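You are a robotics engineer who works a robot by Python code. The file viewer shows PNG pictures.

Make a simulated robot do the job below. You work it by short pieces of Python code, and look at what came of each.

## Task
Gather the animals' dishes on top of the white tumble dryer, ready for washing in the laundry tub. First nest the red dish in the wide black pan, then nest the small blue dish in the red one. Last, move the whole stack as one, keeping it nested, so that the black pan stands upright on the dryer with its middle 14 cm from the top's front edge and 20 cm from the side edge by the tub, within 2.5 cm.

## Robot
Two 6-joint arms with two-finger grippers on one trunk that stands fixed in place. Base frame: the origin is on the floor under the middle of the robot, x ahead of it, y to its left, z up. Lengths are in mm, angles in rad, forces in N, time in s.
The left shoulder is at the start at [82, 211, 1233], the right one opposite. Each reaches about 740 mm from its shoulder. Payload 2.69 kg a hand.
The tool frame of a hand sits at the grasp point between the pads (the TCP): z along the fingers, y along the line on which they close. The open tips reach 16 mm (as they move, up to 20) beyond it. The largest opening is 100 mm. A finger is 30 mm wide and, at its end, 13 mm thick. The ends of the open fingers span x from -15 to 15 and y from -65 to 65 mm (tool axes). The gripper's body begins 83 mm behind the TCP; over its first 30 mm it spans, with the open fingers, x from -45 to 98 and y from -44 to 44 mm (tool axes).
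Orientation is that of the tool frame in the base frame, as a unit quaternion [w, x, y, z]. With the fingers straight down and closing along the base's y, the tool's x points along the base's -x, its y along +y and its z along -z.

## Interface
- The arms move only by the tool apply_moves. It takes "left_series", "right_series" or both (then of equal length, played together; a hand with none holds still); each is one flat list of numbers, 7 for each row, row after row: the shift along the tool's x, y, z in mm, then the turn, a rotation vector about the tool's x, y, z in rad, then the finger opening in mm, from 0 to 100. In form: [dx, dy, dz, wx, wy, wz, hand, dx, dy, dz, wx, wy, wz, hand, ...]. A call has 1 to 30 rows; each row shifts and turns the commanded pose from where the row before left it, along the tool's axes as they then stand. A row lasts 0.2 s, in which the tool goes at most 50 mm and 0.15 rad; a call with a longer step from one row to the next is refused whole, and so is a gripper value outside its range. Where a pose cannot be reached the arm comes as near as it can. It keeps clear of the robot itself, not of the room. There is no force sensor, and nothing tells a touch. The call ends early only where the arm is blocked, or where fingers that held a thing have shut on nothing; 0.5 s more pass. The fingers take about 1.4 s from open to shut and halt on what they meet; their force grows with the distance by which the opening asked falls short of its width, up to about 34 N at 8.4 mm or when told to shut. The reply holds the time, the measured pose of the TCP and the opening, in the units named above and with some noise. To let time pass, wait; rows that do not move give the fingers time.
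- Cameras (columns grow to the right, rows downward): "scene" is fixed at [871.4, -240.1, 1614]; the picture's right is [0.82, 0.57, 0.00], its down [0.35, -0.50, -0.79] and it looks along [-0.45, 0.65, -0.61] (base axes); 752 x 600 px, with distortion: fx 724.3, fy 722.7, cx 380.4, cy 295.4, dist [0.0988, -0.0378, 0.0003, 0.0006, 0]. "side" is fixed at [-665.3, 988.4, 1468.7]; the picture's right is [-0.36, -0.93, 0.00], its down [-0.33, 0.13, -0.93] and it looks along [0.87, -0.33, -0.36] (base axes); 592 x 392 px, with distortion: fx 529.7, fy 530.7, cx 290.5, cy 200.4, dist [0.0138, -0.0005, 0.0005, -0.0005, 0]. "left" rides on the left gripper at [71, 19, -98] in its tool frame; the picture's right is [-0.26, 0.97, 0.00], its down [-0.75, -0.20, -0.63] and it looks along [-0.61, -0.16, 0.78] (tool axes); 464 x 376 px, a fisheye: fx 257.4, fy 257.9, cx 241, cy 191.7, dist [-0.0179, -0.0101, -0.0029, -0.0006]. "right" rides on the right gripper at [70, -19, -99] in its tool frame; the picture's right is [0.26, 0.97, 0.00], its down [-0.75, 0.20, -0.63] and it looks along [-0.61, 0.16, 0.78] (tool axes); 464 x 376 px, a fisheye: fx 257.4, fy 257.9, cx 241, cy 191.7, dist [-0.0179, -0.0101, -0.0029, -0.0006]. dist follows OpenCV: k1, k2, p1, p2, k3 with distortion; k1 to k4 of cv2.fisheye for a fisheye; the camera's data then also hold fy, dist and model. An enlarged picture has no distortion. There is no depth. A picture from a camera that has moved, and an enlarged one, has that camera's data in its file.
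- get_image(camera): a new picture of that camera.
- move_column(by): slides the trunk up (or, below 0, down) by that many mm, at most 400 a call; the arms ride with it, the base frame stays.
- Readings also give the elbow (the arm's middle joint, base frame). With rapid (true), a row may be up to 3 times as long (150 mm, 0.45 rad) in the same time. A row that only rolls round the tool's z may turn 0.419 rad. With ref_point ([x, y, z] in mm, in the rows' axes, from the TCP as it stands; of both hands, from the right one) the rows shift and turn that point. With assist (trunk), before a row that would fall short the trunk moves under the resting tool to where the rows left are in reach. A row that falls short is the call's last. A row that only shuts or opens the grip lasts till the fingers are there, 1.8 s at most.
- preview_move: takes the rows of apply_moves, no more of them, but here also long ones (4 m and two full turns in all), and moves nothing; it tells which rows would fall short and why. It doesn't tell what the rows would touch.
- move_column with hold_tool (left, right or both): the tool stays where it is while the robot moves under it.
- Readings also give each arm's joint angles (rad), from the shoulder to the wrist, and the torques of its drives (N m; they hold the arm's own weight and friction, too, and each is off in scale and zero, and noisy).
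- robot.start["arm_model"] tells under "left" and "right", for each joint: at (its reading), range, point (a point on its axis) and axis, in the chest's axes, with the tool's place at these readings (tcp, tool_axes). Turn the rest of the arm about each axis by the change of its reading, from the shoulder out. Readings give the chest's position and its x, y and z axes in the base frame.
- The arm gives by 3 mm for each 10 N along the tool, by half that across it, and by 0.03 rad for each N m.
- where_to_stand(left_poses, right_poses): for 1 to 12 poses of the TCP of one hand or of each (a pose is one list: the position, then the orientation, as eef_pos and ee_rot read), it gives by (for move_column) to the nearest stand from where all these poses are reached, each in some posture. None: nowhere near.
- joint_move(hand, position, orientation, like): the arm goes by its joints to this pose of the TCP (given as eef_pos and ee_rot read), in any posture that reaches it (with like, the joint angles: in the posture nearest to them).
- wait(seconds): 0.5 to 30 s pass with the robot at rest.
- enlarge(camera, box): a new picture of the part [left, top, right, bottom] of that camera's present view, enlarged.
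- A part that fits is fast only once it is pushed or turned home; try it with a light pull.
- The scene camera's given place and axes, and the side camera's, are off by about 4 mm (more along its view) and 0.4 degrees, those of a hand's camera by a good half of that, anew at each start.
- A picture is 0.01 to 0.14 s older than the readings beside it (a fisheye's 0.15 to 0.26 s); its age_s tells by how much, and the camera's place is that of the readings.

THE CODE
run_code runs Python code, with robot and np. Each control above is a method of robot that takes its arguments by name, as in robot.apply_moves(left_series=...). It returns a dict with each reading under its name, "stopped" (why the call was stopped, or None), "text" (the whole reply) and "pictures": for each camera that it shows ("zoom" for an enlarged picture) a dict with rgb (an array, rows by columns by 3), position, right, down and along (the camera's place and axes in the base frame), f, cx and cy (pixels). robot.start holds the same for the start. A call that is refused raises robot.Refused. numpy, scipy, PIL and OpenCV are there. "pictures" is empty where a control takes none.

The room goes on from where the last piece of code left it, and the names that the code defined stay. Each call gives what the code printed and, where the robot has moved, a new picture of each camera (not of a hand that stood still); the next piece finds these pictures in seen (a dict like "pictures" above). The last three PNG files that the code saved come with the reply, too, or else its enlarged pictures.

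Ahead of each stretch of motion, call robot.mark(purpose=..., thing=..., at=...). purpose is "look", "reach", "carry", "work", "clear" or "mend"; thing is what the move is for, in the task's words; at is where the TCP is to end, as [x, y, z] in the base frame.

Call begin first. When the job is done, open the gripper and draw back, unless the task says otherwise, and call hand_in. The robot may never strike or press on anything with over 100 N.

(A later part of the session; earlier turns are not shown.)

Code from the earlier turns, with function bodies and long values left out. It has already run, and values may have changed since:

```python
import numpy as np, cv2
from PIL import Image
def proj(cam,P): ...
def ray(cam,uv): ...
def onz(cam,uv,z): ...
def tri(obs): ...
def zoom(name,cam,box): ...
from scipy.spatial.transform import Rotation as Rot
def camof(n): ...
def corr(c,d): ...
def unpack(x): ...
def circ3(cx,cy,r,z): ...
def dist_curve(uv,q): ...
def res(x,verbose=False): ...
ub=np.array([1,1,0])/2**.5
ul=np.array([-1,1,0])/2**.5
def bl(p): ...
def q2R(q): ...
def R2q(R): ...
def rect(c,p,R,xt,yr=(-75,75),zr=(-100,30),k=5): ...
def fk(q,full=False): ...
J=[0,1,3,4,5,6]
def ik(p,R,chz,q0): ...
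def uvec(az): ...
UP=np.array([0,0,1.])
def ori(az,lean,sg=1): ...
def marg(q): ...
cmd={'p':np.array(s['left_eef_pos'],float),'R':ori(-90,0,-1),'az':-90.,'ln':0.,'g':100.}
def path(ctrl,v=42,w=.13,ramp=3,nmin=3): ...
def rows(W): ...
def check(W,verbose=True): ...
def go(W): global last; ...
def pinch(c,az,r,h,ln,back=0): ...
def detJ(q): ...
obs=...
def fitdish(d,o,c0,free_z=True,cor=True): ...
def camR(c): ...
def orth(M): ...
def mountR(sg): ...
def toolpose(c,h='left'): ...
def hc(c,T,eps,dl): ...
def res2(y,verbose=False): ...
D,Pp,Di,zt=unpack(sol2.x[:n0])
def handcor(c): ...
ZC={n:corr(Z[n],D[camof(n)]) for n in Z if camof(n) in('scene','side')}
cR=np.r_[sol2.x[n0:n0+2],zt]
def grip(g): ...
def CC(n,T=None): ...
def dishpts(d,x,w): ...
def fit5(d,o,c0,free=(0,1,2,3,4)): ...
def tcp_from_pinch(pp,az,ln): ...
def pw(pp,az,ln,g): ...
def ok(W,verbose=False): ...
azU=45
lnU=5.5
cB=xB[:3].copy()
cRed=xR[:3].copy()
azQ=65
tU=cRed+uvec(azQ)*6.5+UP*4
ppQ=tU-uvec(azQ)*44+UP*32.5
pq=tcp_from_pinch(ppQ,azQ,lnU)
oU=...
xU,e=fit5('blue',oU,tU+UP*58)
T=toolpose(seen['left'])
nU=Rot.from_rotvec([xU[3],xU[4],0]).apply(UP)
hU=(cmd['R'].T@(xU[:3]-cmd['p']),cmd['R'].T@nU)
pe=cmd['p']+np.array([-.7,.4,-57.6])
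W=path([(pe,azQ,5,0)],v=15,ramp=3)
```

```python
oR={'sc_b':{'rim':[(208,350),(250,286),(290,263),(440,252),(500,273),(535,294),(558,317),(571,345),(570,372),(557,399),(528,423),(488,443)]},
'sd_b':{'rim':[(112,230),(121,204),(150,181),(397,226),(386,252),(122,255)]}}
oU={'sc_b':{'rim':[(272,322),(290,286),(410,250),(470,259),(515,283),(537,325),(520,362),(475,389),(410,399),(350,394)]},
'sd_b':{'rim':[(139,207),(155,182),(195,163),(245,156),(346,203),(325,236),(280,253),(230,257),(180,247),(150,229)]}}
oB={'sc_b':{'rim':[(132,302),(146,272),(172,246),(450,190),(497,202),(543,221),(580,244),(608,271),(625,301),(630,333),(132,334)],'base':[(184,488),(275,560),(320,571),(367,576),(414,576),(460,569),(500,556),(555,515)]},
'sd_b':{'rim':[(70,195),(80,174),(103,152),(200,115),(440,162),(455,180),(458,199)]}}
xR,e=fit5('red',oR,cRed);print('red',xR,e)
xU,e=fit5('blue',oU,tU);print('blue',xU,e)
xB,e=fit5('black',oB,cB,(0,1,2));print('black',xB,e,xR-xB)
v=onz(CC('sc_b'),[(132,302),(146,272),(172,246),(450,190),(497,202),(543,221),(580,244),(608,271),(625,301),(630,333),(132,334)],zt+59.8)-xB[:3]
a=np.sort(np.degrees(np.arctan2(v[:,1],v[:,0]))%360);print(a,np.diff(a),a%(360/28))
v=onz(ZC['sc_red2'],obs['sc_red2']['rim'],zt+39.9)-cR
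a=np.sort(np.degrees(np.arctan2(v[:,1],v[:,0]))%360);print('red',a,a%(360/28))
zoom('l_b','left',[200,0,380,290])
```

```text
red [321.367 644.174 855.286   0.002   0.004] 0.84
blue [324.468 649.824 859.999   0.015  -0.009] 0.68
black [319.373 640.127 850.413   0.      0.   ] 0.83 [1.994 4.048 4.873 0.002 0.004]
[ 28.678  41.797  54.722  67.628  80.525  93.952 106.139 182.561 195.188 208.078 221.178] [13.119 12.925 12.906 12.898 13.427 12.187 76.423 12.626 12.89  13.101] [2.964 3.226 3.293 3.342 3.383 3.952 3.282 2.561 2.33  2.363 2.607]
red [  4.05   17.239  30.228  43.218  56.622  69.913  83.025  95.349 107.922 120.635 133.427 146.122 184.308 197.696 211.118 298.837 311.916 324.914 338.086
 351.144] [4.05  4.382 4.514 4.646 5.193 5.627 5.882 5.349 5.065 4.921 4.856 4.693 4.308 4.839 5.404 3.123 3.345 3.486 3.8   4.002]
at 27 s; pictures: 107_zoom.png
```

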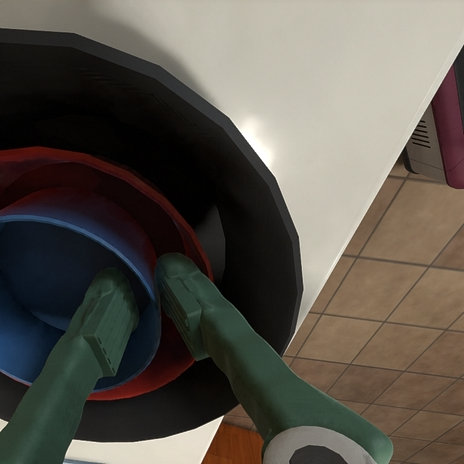

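```python
cB=np.r_[xB[:2],zt];azS=80;lnS=30
ppS=cB-uvec(azS)*81.8+UP*38
dS=UP*np.cos(np.radians(13))-uvec(azS)*np.sin(np.radians(13))
preS=tcp_from_pinch(ppS+dS*37,azS,lnS)
p0=cmd['p'].copy()
W=path([(p0+UP*24-uvec(azQ)*1.5,azQ,5,10.5),(p0+UP*42-uvec(azQ)*3,azQ,6,10.5),(preS+dS*12,azS,lnS,13.5),(preS,azS,lnS,13.5)],v=20,w=.12,ramp=3)
check(W)
q=np.array([-.28,1.34,0,1.7,-2.36,1.26,-.07])
for h in(0,30,60):
    q,e=ik(tcp_from_pinch(ppS+UP*h,azS,lnS),ori(azS,lnS,-1),1227,q);print(h,q[J],e,detJ(q))
goal=ub*(548.4+140)+ul*(-280+200)+UP*zt;print(goal)
for t in np.linspace(0,1,9):
    az=azS+(22-azS)*t;c=cB+(goal-cB)*t
    q,e=ik(tcp_from_pinch(c-uvec(az)*81+UP*68,az,lnS),ori(az,lnS,-1),1227,q);print(t,q[J],round(e,2),detJ(q))
```

```text
[305. 611. 909.  65.   5.  10.] [-0.05  1.34  0.99 -1.79  1.33 -1.01] e0 m0.68 dq0.02 [  89.  492. 1159.]
[305. 610. 919.  65.   5.  10.] [-0.07  1.37  1.02 -1.76  1.34 -1.  ] e0 m0.67 dq0.03 [  87.  494. 1168.]
[305. 609. 936.  65.   5.  10.] [-0.1   1.42  1.06 -1.71  1.34 -0.97] e0 m0.67 dq0.05 [  83.  497. 1182.]
[304. 596. 946.  68.  10.  11.] [-0.23  1.51  1.25 -1.68  1.22 -0.75] e0 m0.79 dq0.22 [  69.  500. 1207.]
[303. 581. 947.  71.  16.  12.] [-0.32  1.58  1.43 -1.77  1.13 -0.48] e0 m0.83 dq0.27 [  64.  501. 1225.]
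[303. 565. 947.  75.  22.  12.] [-0.33  1.59  1.59 -1.93  1.16 -0.2 ] e0 m0.83 dq0.28 [  64.  501. 1229.]
[303. 552. 944.  78.  27.  13.] [-0.28  1.54  1.72 -2.11  1.27 -0.01] e0 m0.73 dq0.19 [  65.  501. 1215.]
[303. 545. 939.  80.  30.  13.] [-0.24  1.47  1.78 -2.23  1.38  0.07] e0 m0.63 dq0.12 [  66.  499. 1196.]
[303. 545. 935.  80.  30.  14.] [-0.23  1.45  1.78 -2.26  1.39  0.07] e0 m0.60 dq0.03 [  66.  498. 1190.]
every row is in reach
0 [-0.203  1.306  1.702 -2.383  1.38  -0.013] 4.2128303927097065e-13 -0.5028053491367466
30 [-0.224  1.428  1.74  -2.274  1.373  0.034] 8.909832361983548e-13 -0.41159445022861535
60 [-0.259  1.567  1.766 -2.152  1.335  0.079] 3.335821098671862e-13 -0.30688816299682686
[543.341 430.204 850.227]
0.0 [-0.224  1.428  1.737 -2.274  1.371  0.031] 0.0 -0.41212887543539595
0.125 [-0.178  1.378  1.804 -2.32   1.403 -0.046] 0.0 -0.42284606526093993
0.25 [-0.13   1.322  1.852 -2.36   1.43  -0.142] 0.0 -0.437302973997228
0.375 [-0.079  1.26   1.882 -2.393  1.45  -0.256] 0.0 -0.45533599670449804
0.5 [-0.028  1.197  1.895 -2.419  1.461 -0.382] 0.0 -0.47773617932718343
0.625 [ 0.024  1.133  1.889 -2.437  1.464 -0.52 ] 0.0 -0.5057844523879399
0.75 [ 0.078  1.068  1.866 -2.447  1.459 -0.668] 0.0 -0.5409057444471985
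0.875 [ 0.136  1.004  1.824 -2.45   1.448 -0.825] 0.0 -0.5843825527572901
1.0 [ 0.198  0.941  1.763 -2.447  1.432 -0.989] 0.0 -0.6370050200661337
at 27 s; pictures: scene, side
```

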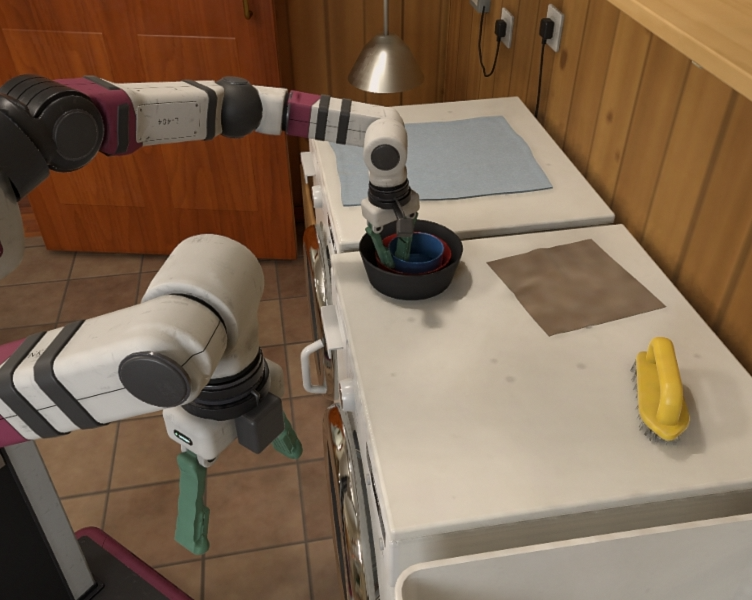

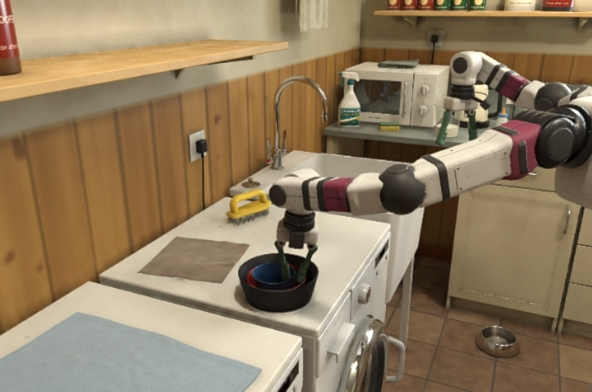

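```python
W[:3,5]=10.5;W[3:,5]=14
robot.mark(purpose='reach',thing='black pan with the nested dishes',at=[float(a) for a in tcp_from_pinch(ppS,azS,lnS)])
r=go(W)
zoom('sc_b','scene',[335,190,485,310]);zoom('sd_b','side',[230,232,350,314]);zoom('l_b','left',[40,20,330,290])
```

```text
time_s: 29.4
left_eef_pos: [305.0, 544.3, 935.0]
left_ee_rot: [-0.257, 0.963, -0.082, 0.021]
left_finger_gap: 14.0
left_joint angles: [-0.215, 1.429, 0.0, 1.775, -2.274, 1.407, 0.065]
left_joint torques: [3.79, 10.72, 0.35, 0.4, 0.26, 0.02, -0.08]
left_elbow: [69.9, 498.8, 1183.6]
right_eef_pos: [549.7, 15.5, 1102.2]
right_ee_rot: [-0.002, 0.0, 1.0, 0.0]
right_finger_gap: 99.9
right_joint angles: [1.51, 0.005, 0.0, 0.6, -2.843, 2.007, -2.707]
right_joint torques: [14.22, 4.06, -0.2, 3.1, 0.82, -0.07, -0.03]
right_elbow: [365.3, -122.6, 1230.8]
left joints allow a turn about the tool's z of: [2.967, -2.793]
trunk travel left (down, up): [-787.0, 153.0]
chest position: [-0.3, -0.5, 1228.4]
chest axes: [[1.0, 0.0, -0.0002], [0.0, 1.0, -0.0003], [0.0002, 0.0003, 1.0]]
stopped None pos err [ 2.362 -0.917 -0.104] rot err [-0.002  0.002  0.005]
at 29 s; pictures: scene, left, side, 111_zoom.png, 112_zoom.png, 113_zoom.png
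```

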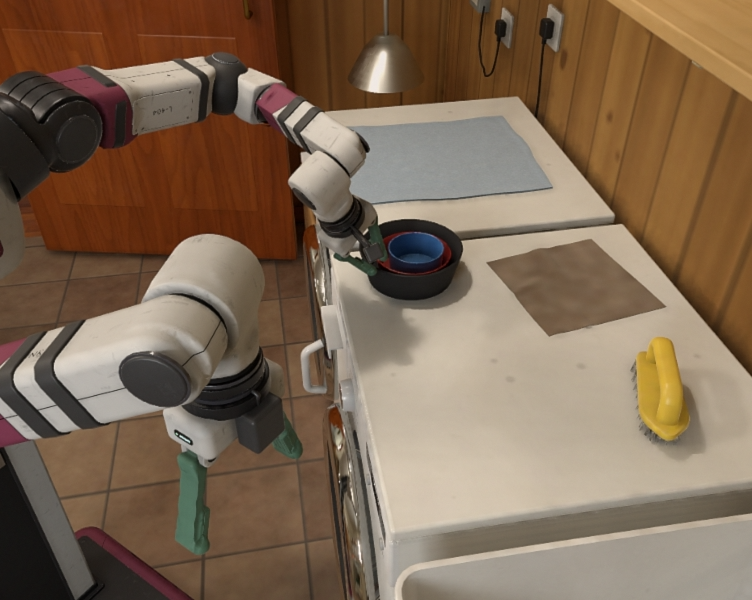

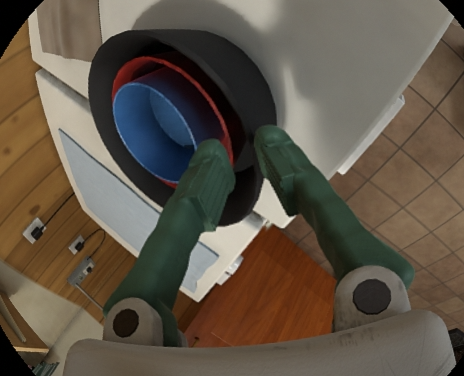

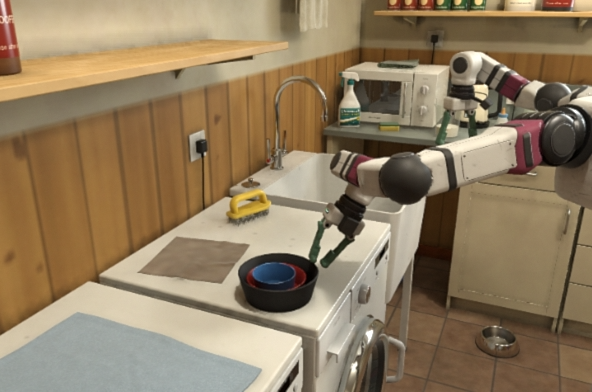

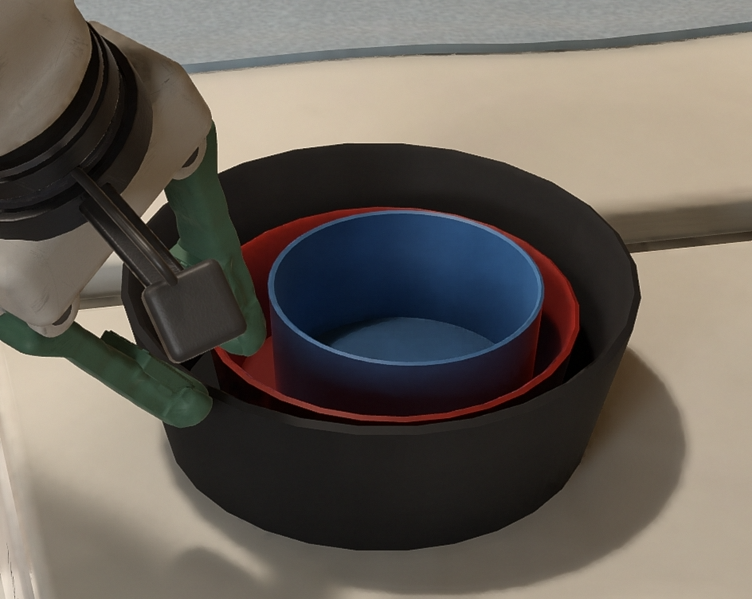

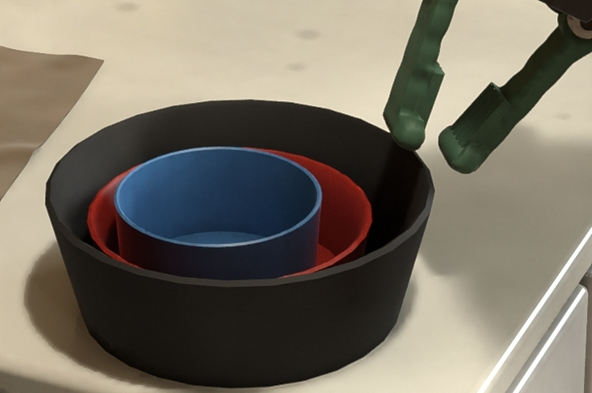

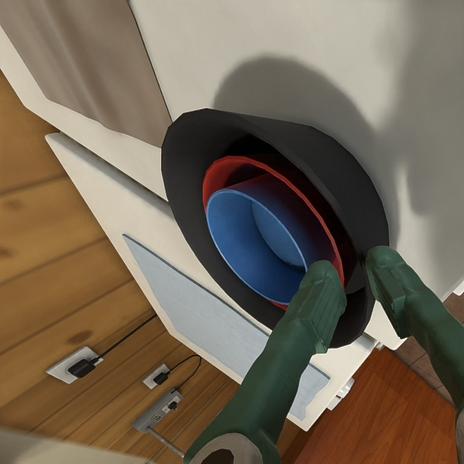

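```python
T=toolpose(seen['left']);print(T[0]-cmd['p'],(T[0]-cmd['p'])@uvec(azS))
ol={'l_b':{'rim':[(161,150),(168,128),(183,113),(207,108),(163,175),(180,226),(212,275),(250,315),(350,345),(366,330)],'base':[(306,125),(330,136),(352,155),(372,181),(385,211)]}}
x,e=fit5('black',ol,cB,(0,1,2));print(x,e,(x[:3]-cB)@uvec(azS))
os_={'sc_b':{'rim':[(250,160),(297,148),(347,143),(400,144),(452,150),(503,163),(548,181),(588,205),(617,233),(636,264),(640,297),(122,295)],'base':[(177,461),(268,532),(315,544),(363,550),(410,550),(458,544),(502,529),(560,487)]},
'sd_b':{'rim':[(46,185),(56,164),(80,142),(416,152),(431,169),(435,189)],'base':[(130,369),(175,382),(225,387),(275,385),(320,376),(360,360),(385,340)]}}
x,e=fit5('black',os_,cB,(0,1,2));print(x,e,(x[:3]-cB)@uvec(azS))
zoom('sd_c','side',[295,225,365,285]);c=CC('sd_c')
im=rect(c,cmd['p'],cmd['R'],-10,yr=(-60,60),zr=(-90,30),k=6);Image.fromarray(im).save('b.png')
```

```text
[ 1.343 -0.017 -0.064] 0.2168121368452058
[317.505 640.208 849.946   0.      0.   ] 0.6 -0.24381577157056383
[319.023 640.188 850.103   0.      0.   ] 0.95 -0.0004983653452688535
at 29 s; pictures: b.png
```

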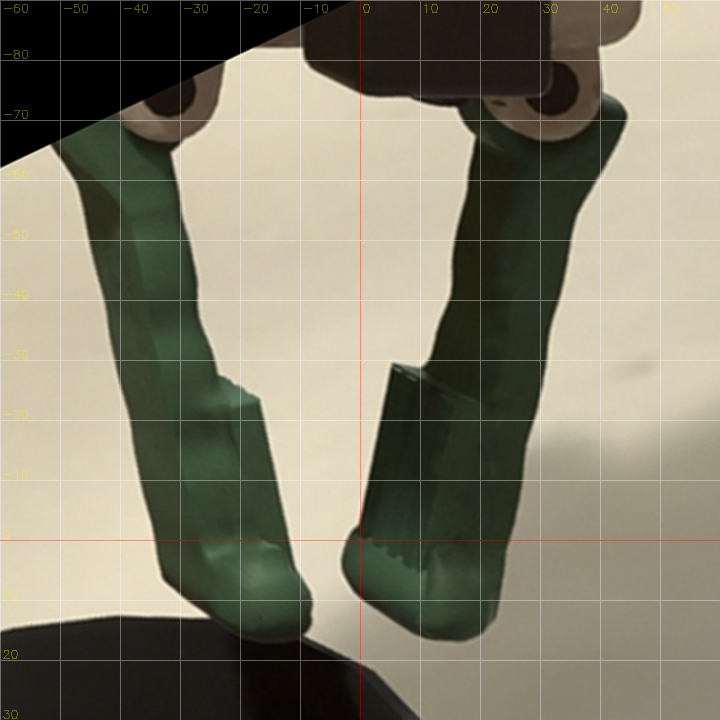

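```python
ppS=cB-uvec(azS)*83.1+UP*37+np.array([-1.5,.26,0])
W=path([(tcp_from_pinch(ppS,azS,lnS),azS,lnS,14)],v=11,ramp=2)
ok(W)
robot.mark(purpose='reach',thing='black pan with the nested dishes',at=[float(a) for a in W[-1,:3]])
r=go(W)
zoom('sc_b','scene',[335,190,485,310]);zoom('sd_b','side',[230,232,350,314]);zoom('l_b','left',[140,60,340,260])
```

```text
time_s: 31.0
left_eef_pos: [303.3, 554.3, 899.3]
left_ee_rot: [-0.26, 0.962, -0.082, 0.02]
left_finger_gap: 14.1
left_joint angles: [-0.202, 1.299, 0.0, 1.702, -2.395, 1.386, -0.01]
left_joint torques: [2.64, 7.7, 0.35, 1.35, 1.16, -0.08, 0.0]
left_elbow: [61.1, 491.0, 1150.2]
right_eef_pos: [549.4, 15.6, 1102.2]
right_ee_rot: [-0.002, 0.0, 1.0, 0.0]
right_finger_gap: 99.9
right_joint angles: [1.508, 0.005, 0.0, 0.602, -2.843, 2.009, -2.707]
right_joint torques: [14.13, 4.04, -0.05, 3.23, 0.82, 0.01, -0.04]
right_elbow: [364.2, -124.0, 1231.3]
left joints allow a turn about the tool's z of: [2.967, -2.967]
trunk travel left (down, up): [-787.0, 153.0]
chest position: [-0.5, -0.5, 1228.4]
chest axes: [[1.0, 0.0003, 0.0], [-0.0003, 1.0, -0.0004], [0.0, 0.0004, 1.0]]
stopped None pos err [0.943 1.906 1.248] rot err [0.005 0.003 0.006]
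at 31 s; pictures: scene, left, side, 118_zoom.png, 119_zoom.png, 120_zoom.png
```

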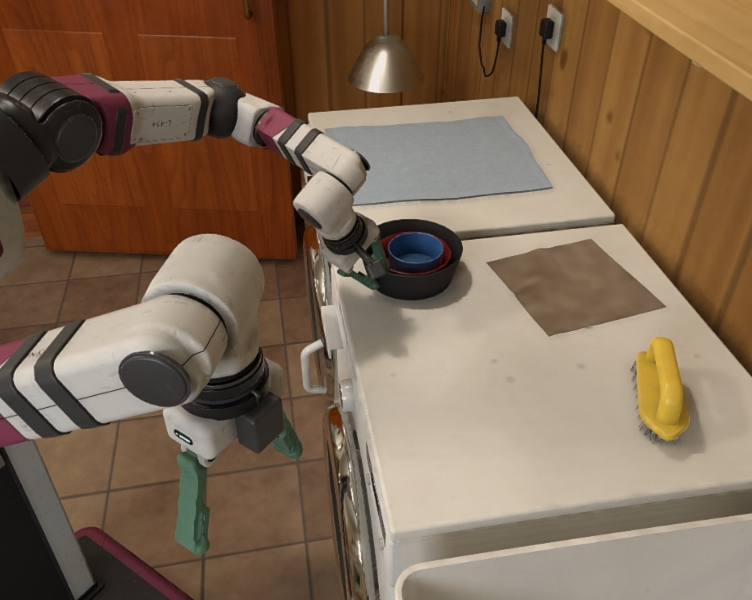

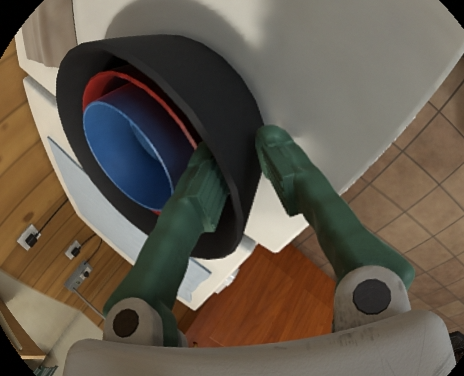

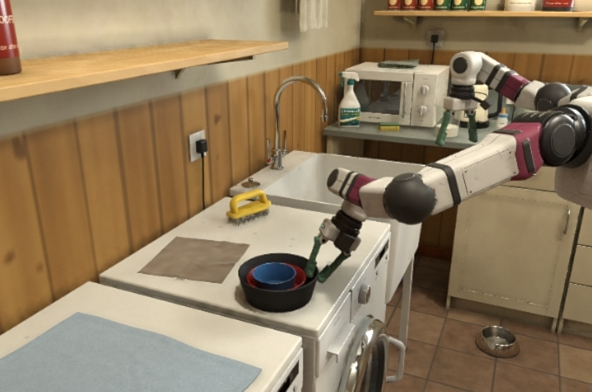

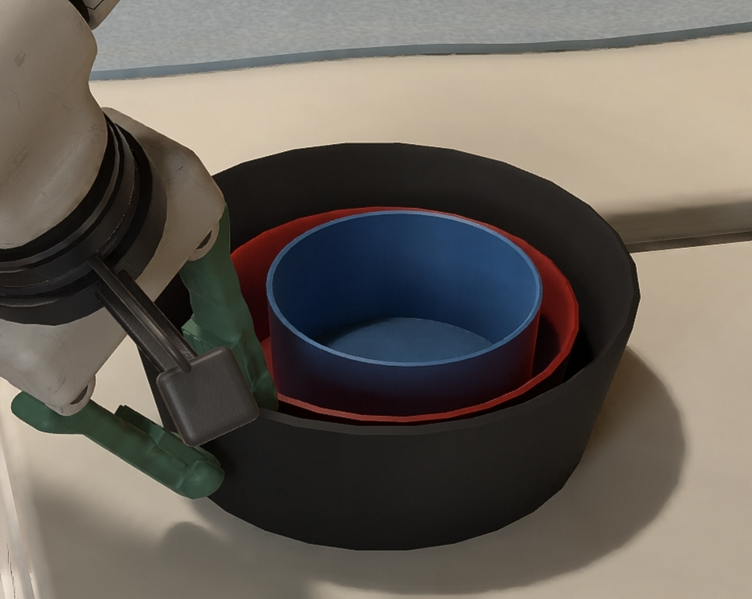

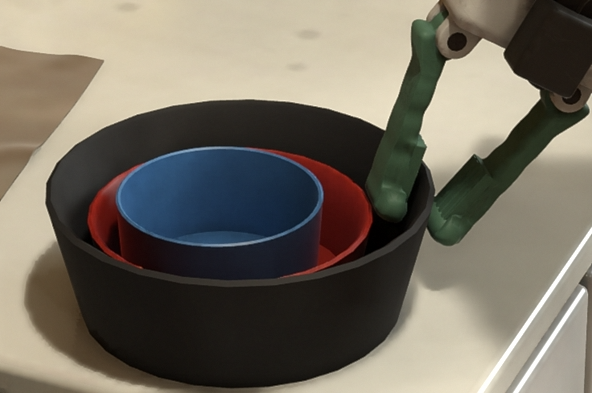

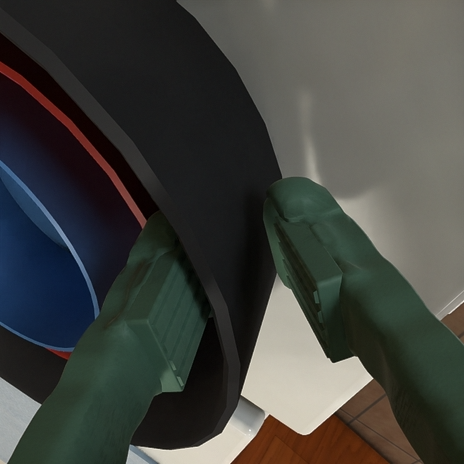

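```python
r=grip(0)
zoom('sd_b0','side',[230,232,350,314])
assert 2<r['left_finger_gap']<12
robot.mark(purpose='carry',thing='stack of dishes',at=[float(a) for a in tcp_from_pinch(goal-uvec(22)*81+UP*37,22,lnS)])
W=path([(cmd['p']+UP*30,azS,lnS+1,0)],v=10,ramp=2)
ok(W);r=go(W)
zoom('sc_b','scene',[335,180,485,300]);zoom('sd_b','side',[225,225,345,307])
```

```text
time_s: 31.9
left_eef_pos: [303.4, 554.2, 899.5]
left_ee_rot: [-0.263, 0.961, -0.083, 0.021]
left_finger_gap: 5.2
left_joint angles: [-0.201, 1.295, 0.0, 1.707, -2.405, 1.391, -0.009]
left_joint torques: [2.1, 7.63, 0.36, 1.78, 1.52, 0.03, 0.0]
left_elbow: [62.1, 486.9, 1149.8]
right_eef_pos: [549.3, 15.1, 1102.4]
right_ee_rot: [-0.002, 0.0, 1.0, 0.0]
right_finger_gap: 99.9
right_joint angles: [1.508, 0.005, 0.0, 0.6, -2.843, 2.007, -2.707]
right_joint torques: [14.36, 3.7, -0.14, 3.2, 0.79, -0.02, -0.04]
right_elbow: [366.1, -125.4, 1231.4]
left joints allow a turn about the tool's z of: [2.967, -2.967]
trunk travel left (down, up): [-787.0, 153.0]
chest position: [-0.7, -0.8, 1228.4]
chest axes: [[1.0, 0.0, 0.0002], [0.0, 1.0, -0.0001], [-0.0002, 0.0001, 1.0]]
stopped None pos err [1.043 1.806 1.448] rot err [0.011 0.001 0.003]
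time_s: 33.4
left_eef_pos: [303.0, 552.5, 926.9]
left_ee_rot: [-0.266, 0.96, -0.082, 0.023]
left_finger_gap: 5.5
left_joint angles: [-0.227, 1.407, 0.0, 1.765, -2.318, 1.391, 0.059]
left_joint torques: [4.66, 12.25, 0.38, 0.67, -0.34, -0.02, -0.01]
left_elbow: [64.4, 501.4, 1180.7]
right_eef_pos: [549.6, 15.1, 1101.8]
right_ee_rot: [-0.002, 0.0, 1.0, -0.001]
right_finger_gap: 99.9
right_joint angles: [1.51, 0.005, 0.0, 0.599, -2.843, 2.007, -2.707]
right_joint torques: [13.77, 3.87, -0.11, 3.34, 0.8, 0.0, -0.04]
right_elbow: [366.1, -125.4, 1231.4]
left joints allow a turn about the tool's z of: [2.967, -2.967]
trunk travel left (down, up): [-787.0, 153.0]
chest position: [0.4, 1.9, 1228.7]
chest axes: [[1.0, -0.0001, -0.0005], [0.0001, 1.0, -0.0009], [0.0005, 0.0009, 1.0]]
stopped None pos err [ 0.643  0.106 -1.152] rot err [-0.    -0.     0.004]
at 33 s; pictures: scene, left, side, 123_zoom.png, 126_zoom.png, 127_zoom.png
```

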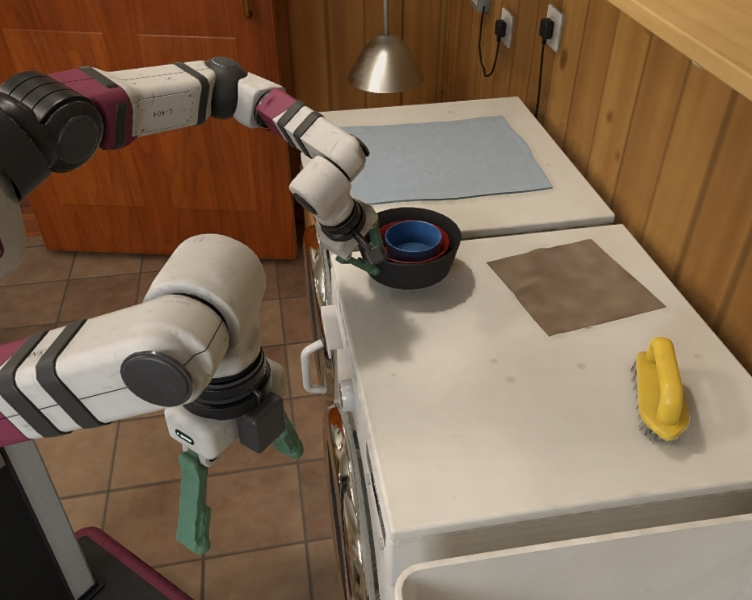

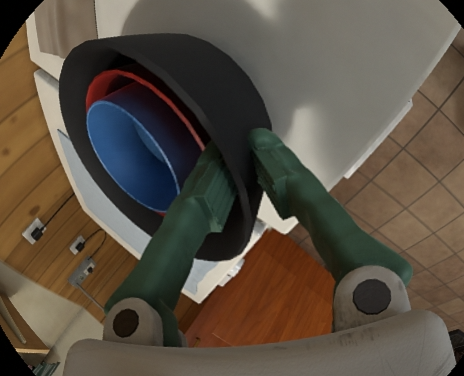

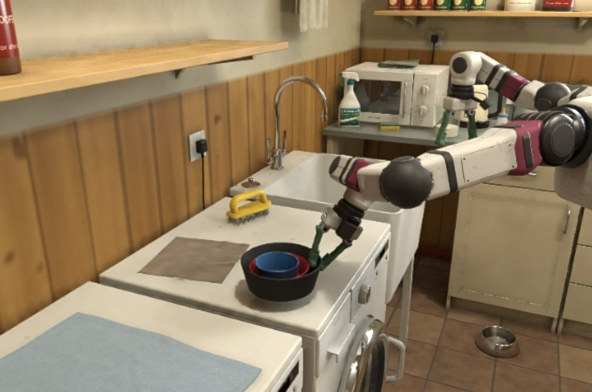

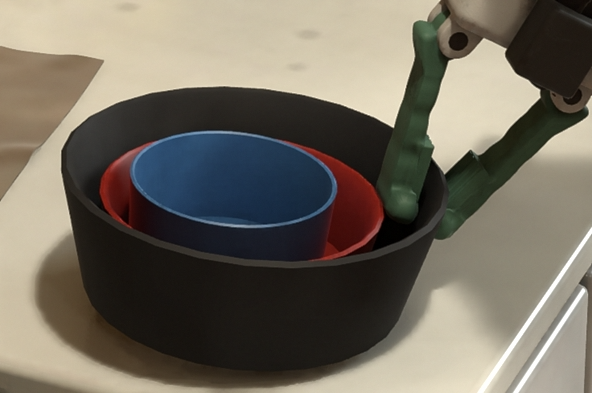

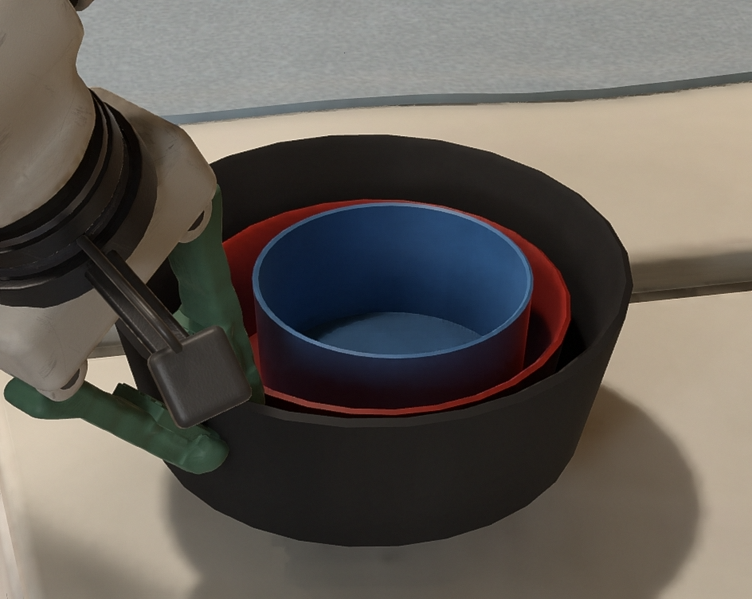

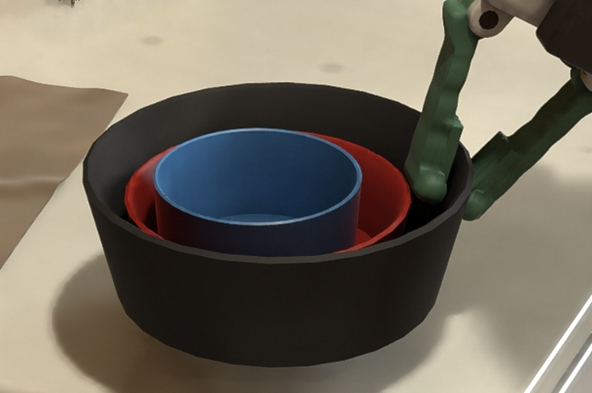

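```python
oB={'sc_b':{'rim':[(238,153),(283,141),(333,135),(387,135),(438,140),(490,152),(535,170),(576,194),(607,222),(627,253),(632,286)],'base':[(190,491),(222,513),(261,530),(305,541),(353,546),(400,546),(447,539),(492,524),(528,505),(556,481)]},
'sd_b':{'rim':[(83,163),(92,143),(113,124),(170,97),(240,84),(280,82),(350,88),(83,181),(470,153)],'base':[(143,332),(175,350),(222,363),(270,367),(318,365),(365,355),(402,338),(425,319)]}}
xB,e=fit5('black',oB,cB+UP*28);print(xB,np.degrees(xB[3:]),e,'lowest',dishpts('black',xB,'base')[:,2].min()-zt)
nB=Rot.from_rotvec([xB[3],xB[4],0]).apply(UP)
hB=(cmd['R'].T@(xB[:3]-cmd['p']),cmd['R'].T@nB);lev=np.degrees(np.arctan2(-hB[1][1],-hB[1][2]));print('in hand',hB,'level at lean',lev)
```

```text
[317.966 633.95  877.185   0.007  -0.006] [ 0.394 -0.357] 0.67 lowest 26.261901225196425
in hand (array([  1.209, -44.97 ,  86.364]), array([-0.005, -0.508, -0.861])) level at lean 30.550415844608306
at 33 s; pictures: none, as the robot has not moved
```

```python
azG=24
keep=cmd['p'].copy();cmd['p']=xB[:3].copy()
Wc=path([((xB[:3]+goal)/2*[1,1,0]+UP*(zt+36),(azS+azG)/2,30.8,0),(goal+UP*30,azG,30.5,0),(goal+UP*11,azG,30.5,0)],v=28,w=.1,ramp=4)
cmd['p']=keep
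Wc=np.vstack([Wc]+[np.r_[goal+UP*h,azG,30.4,0] for h in(6.5,3,.5,-.8)])
W=Wc.copy()
for x in W: x[:3]-=ori(x[3],x[4],-1)@hB[0]
print((Wc[:,:3]-goal).round())
ok(W)
robot.mark(purpose='carry',thing='stack of dishes',at=[float(a) for a in W[-1,:3]])
r=go(W)
zoom('sc_b','scene',[385,305,555,440]);zoom('sd_b','side',[262,190,382,270])
```

```text
[[-222.  201.   27.]
 [-214.  194.   28.]
 [-201.  181.   29.]
 [-182.  165.   30.]
 [-162.  146.   31.]
 [-141.  127.   32.]
 [-120.  109.   33.]
 [-100.   90.   34.]
 [ -79.   71.   34.]
 [ -58.   53.   33.]
 [ -38.   34.   31.]
 [ -19.   18.   28.]
 [  -7.    6.   22.]
 [  -1.    1.   15.]
 [   0.    0.   11.]
 [   0.    0.    6.]
 [   0.    0.    3.]
 [   0.    0.    0.]
 [   0.    0.   -1.]]
time_s: 37.3
left_eef_pos: [469.6, 400.1, 900.4]
left_ee_rot: [-0.224, 0.811, -0.522, 0.142]
left_finger_gap: 5.5
left_joint angles: [0.185, 0.852, 0.0, 1.705, -2.559, 1.382, -0.995]
left_joint torques: [8.54, 7.58, 0.33, 3.15, 0.4, -0.34, -0.15]
left_elbow: [144.6, 425.8, 1050.3]
right_eef_pos: [548.7, 15.1, 1101.6]
right_ee_rot: [-0.002, 0.0, 1.0, 0.0]
right_finger_gap: 99.9
right_joint angles: [1.51, 0.005, 0.0, 0.6, -2.843, 2.007, -2.707]
right_joint torques: [13.9, 4.06, -0.22, 3.25, 0.8, -0.06, -0.03]
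right_elbow: [366.1, -125.4, 1231.4]
left joints allow a turn about the tool's z of: [1.92, -4.014]
trunk travel left (down, up): [-787.0, 153.0]
chest position: [0.8, -0.1, 1228.8]
chest axes: [[1.0, 0.0001, -0.0005], [-0.0001, 1.0, -0.0005], [0.0005, 0.0005, 1.0]]
stopped None pos err [ 2.11   2.344 -0.761] rot err [ 0.006 -0.004  0.009]
at 37 s; pictures: scene, left, side, 131_zoom.png, 132_zoom.png
```

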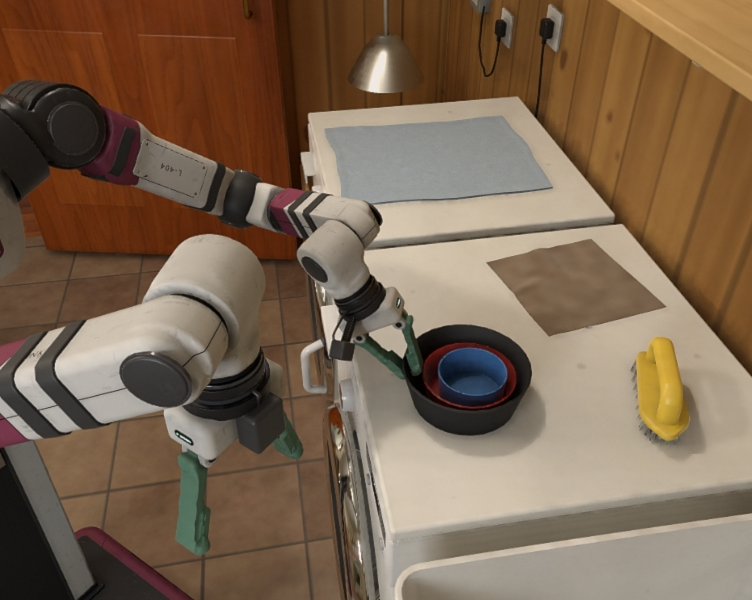

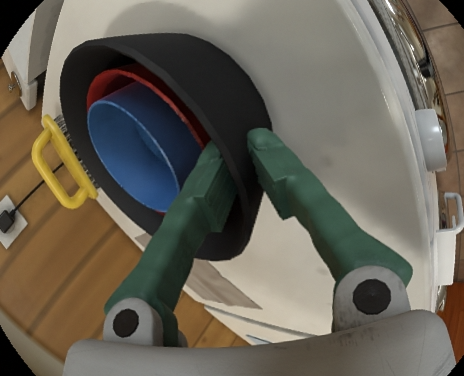

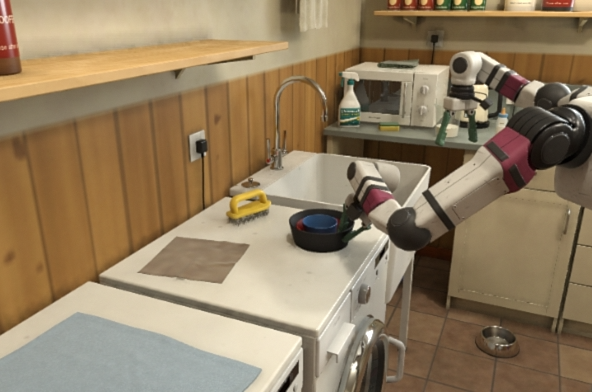

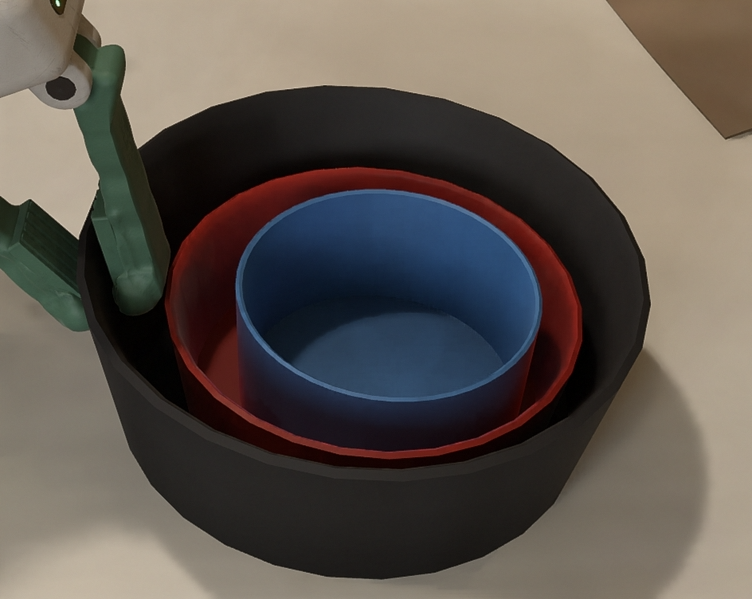

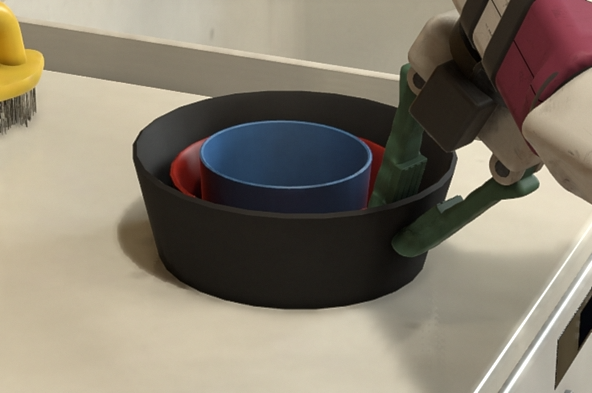

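```python
oB={'sc_b':{'rim':[(167,128),(215,105),(268,91),(326,85),(385,88),(443,98),(499,117),(550,144),(593,177),(626,217),(645,261),(650,306),(641,351),(78,271)],'base':[(131,450),(154,487),(187,520),(228,547),(277,567),(328,577),(381,579),(432,573),(479,557),(520,533),(549,504)]},
'sd_b':{'rim':[(133,145),(141,130),(160,116),(210,98),(280,91),(340,94)],'base':[(165,267),(200,291),(245,304),(295,309),(345,306),(385,295),(415,277)]}}
xB,e=fit5('black',oB,goal);print(xB,np.degrees(xB[3:]),e,'base heights',dishpts('black',xB,'base')[:,2].min()-zt,dishpts('black',xB,'base')[:,2].max()-zt)
print('from front, from tub side',bl(xB[:3])[0]-[548.4,-280])
```

```text
[546.106 434.627 850.874   0.003  -0.004] [ 0.153 -0.233] 0.87 base heights 0.2821495138723549 1.0121556769397557
from front, from tub side [145.083 201.172]
at 37 s; pictures: none, as the robot has not moved
```

```python
dG=UP*np.cos(np.radians(15))-uvec(azG)*np.sin(np.radians(15))
p0=cmd['p'].copy();pend=p0+UP*125-uvec(azG)*55
robot.mark(purpose='clear',thing='stack of dishes',at=[float(a) for a in pend])
r=grip(12.5)
W=path([(p0+dG*45,azG,30.4,12.5),(p0+dG*85,azG,30,12.5),(pend,azG,26,12.5)],v=22,ramp=3)
for x in W: x[5]=np.interp(x[2]-p0[2],[50,118],[12.5,100])
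ok(W,True)
r=go(W)
zoom('sc_b','scene',[385,305,555,440]);zoom('sd_b','side',[262,190,382,270])
```

```text
time_s: 38.1
left_eef_pos: [470.0, 399.8, 901.1]
left_ee_rot: [-0.222, 0.81, -0.524, 0.142]
left_finger_gap: 13.4
left_joint angles: [0.19, 0.852, 0.0, 1.696, -2.552, 1.384, -1.004]
left_joint torques: [6.48, 8.04, 0.38, 2.71, 0.44, -0.26, -0.01]
left_elbow: [147.8, 428.3, 1047.2]
right_eef_pos: [548.7, 13.8, 1102.8]
right_ee_rot: [-0.002, 0.0, 1.0, 0.0]
right_finger_gap: 99.9
right_joint angles: [1.508, 0.005, 0.0, 0.602, -2.843, 2.009, -2.707]
right_joint torques: [13.78, 4.3, -0.26, 3.28, 0.83, 0.0, -0.02]
right_elbow: [366.1, -125.0, 1230.8]
left joints allow a turn about the tool's z of: [1.92, -4.014]
trunk travel left (down, up): [-787.0, 153.0]
chest position: [-0.4, 0.6, 1229.3]
chest axes: [[1.0, 0.0, 0.0001], [0.0, 1.0, 0.0002], [-0.0001, -0.0002, 1.0]]
stopped None pos err [ 2.51   2.044 -0.061] rot err [ 0.004 -0.001  0.004]
[467. 397. 905.  24.  30.  12.] [ 0.19  0.87  1.72 -2.54  1.4  -0.99] e0 m0.33 dq0.02 [ 145.  428. 1051.]
[464. 396. 915.  24.  30.  12.] [ 0.19  0.89  1.75 -2.51  1.42 -0.97] e0 m0.35 dq0.03 [ 146.  433. 1056.]
[460. 395. 931.  24.  30.  12.] [ 0.2   0.93  1.79 -2.48  1.46 -0.94] e0 m0.38 dq0.04 [ 146.  440. 1066.]
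[456. 392. 949.  24.  30.  12.] [ 0.21  0.98  1.84 -2.43  1.5  -0.9 ] e0 m0.43 dq0.05 [ 148.  447. 1078.]
[451. 390. 968.  24.  30.  34.] [ 0.23  1.03  1.88 -2.38  1.54 -0.86] e0 m0.46 dq0.05 [ 150.  455. 1091.]
[443. 387. 985.  24.  29.  56.] [ 0.25  1.08  1.92 -2.32  1.59 -0.82] e0 m0.42 dq0.06 [ 151.  462. 1105.]
[ 434.  383. 1001.   24.   28.   77.] [ 0.26  1.13  1.95 -2.25  1.63 -0.78] e0 m0.38 dq0.07 [ 152.  468. 1119.]
[ 425.  379. 1015.   24.   27.   95.] [ 0.28  1.17  1.98 -2.19  1.66 -0.75] e0 m0.35 dq0.06 [ 153.  473. 1132.]
[ 419.  376. 1023.   24.   26.  100.] [ 0.29  1.2   2.   -2.15  1.68 -0.72] e0 m0.33 dq0.04 [ 153.  475. 1139.]
[ 417.  375. 1026.   24.   26.  100.] [ 0.3   1.21  2.   -2.13  1.69 -0.72] e0 m0.32 dq0.02 [ 153.  476. 1142.]
every row is in reach
time_s: 40.6
left_eef_pos: [417.3, 377.5, 1026.4]
left_ee_rot: [-0.19, 0.818, -0.528, 0.123]
left_finger_gap: 99.5
left_joint angles: [0.295, 1.208, 0.0, 2.0, -2.142, 1.686, -0.716]
left_joint torques: [7.39, 7.93, 0.37, 0.76, 0.29, -0.18, -0.05]
left_elbow: [152.4, 474.1, 1143.7]
right_eef_pos: [549.0, 14.3, 1102.8]
right_ee_rot: [-0.002, 0.0, 1.0, 0.0]
right_finger_gap: 99.9
right_joint angles: [1.51, 0.005, 0.0, 0.6, -2.843, 2.007, -2.707]
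right_joint torques: [14.01, 3.83, -0.14, 3.37, 0.81, -0.01, -0.03]
right_elbow: [366.9, -124.1, 1231.5]
left joints allow a turn about the tool's z of: [2.269, -3.665]
trunk travel left (down, up): [-787.0, 153.0]
chest position: [-0.0, 1.1, 1229.2]
chest axes: [[1.0, 0.0, -0.0002], [0.0, 1.0, -0.0002], [0.0002, 0.0002, 1.0]]
stopped None pos err [0.055 2.114 0.239] rot err [ 0.001 -0.003  0.005]
at 41 s; pictures: scene, left, side, 138_zoom.png, 139_zoom.png
```

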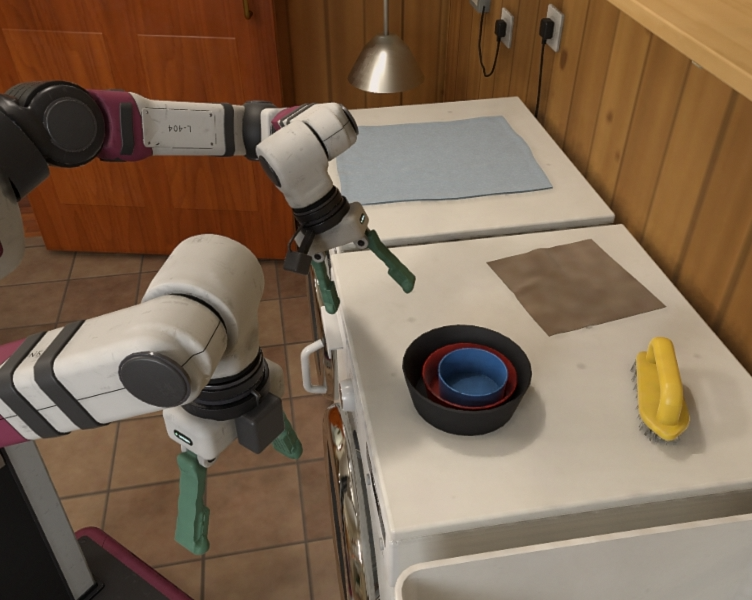

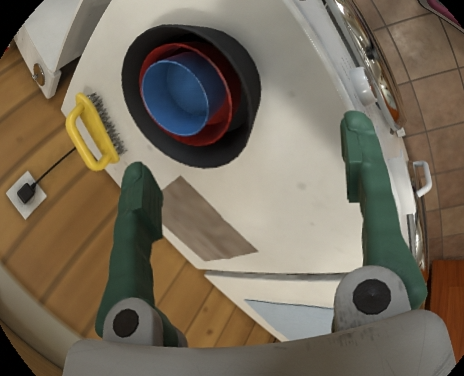

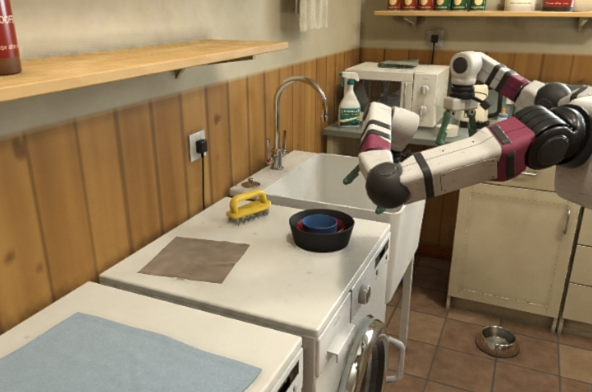

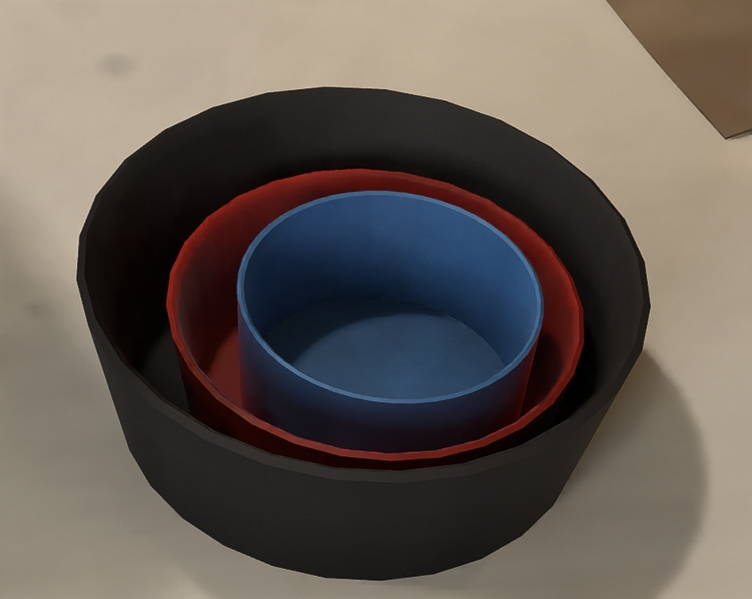

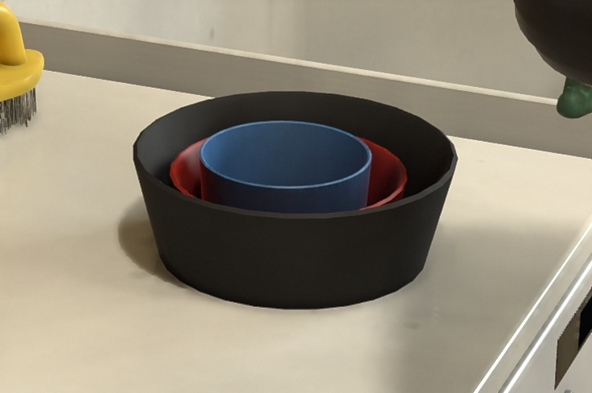

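```python
oB={'sc_b':{'rim':[(95,195),(125,160),(167,129),(215,106),(268,92),(326,86),(385,89),(443,99),(499,118),(550,145),(593,178),(626,218),(645,262),(650,307),(641,352),(77,275)],'base':[(131,451),(154,488),(187,521),(228,548),(277,568),(328,578),(381,580),(432,574),(479,558),(520,534),(549,505)]},
'sd_b':{'rim':[(133,146),(141,131),(160,117),(210,98),(280,91),(340,94),(452,143),(458,159)],'base':[(165,267),(200,291),(245,304),(295,309),(345,306),(385,295),(415,277)]}}
xB,e=fit5('black',oB,goal);print('pan',xB,e,'from front, from tub side',bl(xB[:3])[0]-[548.4,-280])
oR={'sc_b':{'rim':[(166,305),(185,242),(240,195),(320,169),(400,172),(480,198),(550,246),(583,310),(570,376),(500,437),(410,460),(310,452),(225,410)]},'sd_b':{'rim':[(170,172),(190,147),(407,175)]}}
oU={'sc_b':{'rim':[(237,290),(270,222),(370,191),(480,221),(543,307),(500,378),(400,403),(290,370)]},'sd_b':{'rim':[(200,152),(285,120),(372,155),(290,189)]}}
for d,o in(('red',oR),('blue',oU)):
    x,e=fit5(d,o,xB[:3]+UP*7);print(d,x[:3]-xB[:3],np.degrees(x[3:]),e)
```

```text
pan [546.228 434.342 850.725   0.002  -0.005] 0.83 from front, from tub side [144.968 200.885]
red [4.624 1.694 4.776] [ 0.419 -0.499] 1.15
blue [9.606 0.121 9.773] [-0.523  0.266] 0.66
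at 41 s; pictures: none, as the robot has not moved
```

Request:
hand_in()

```text
Handed in.
```

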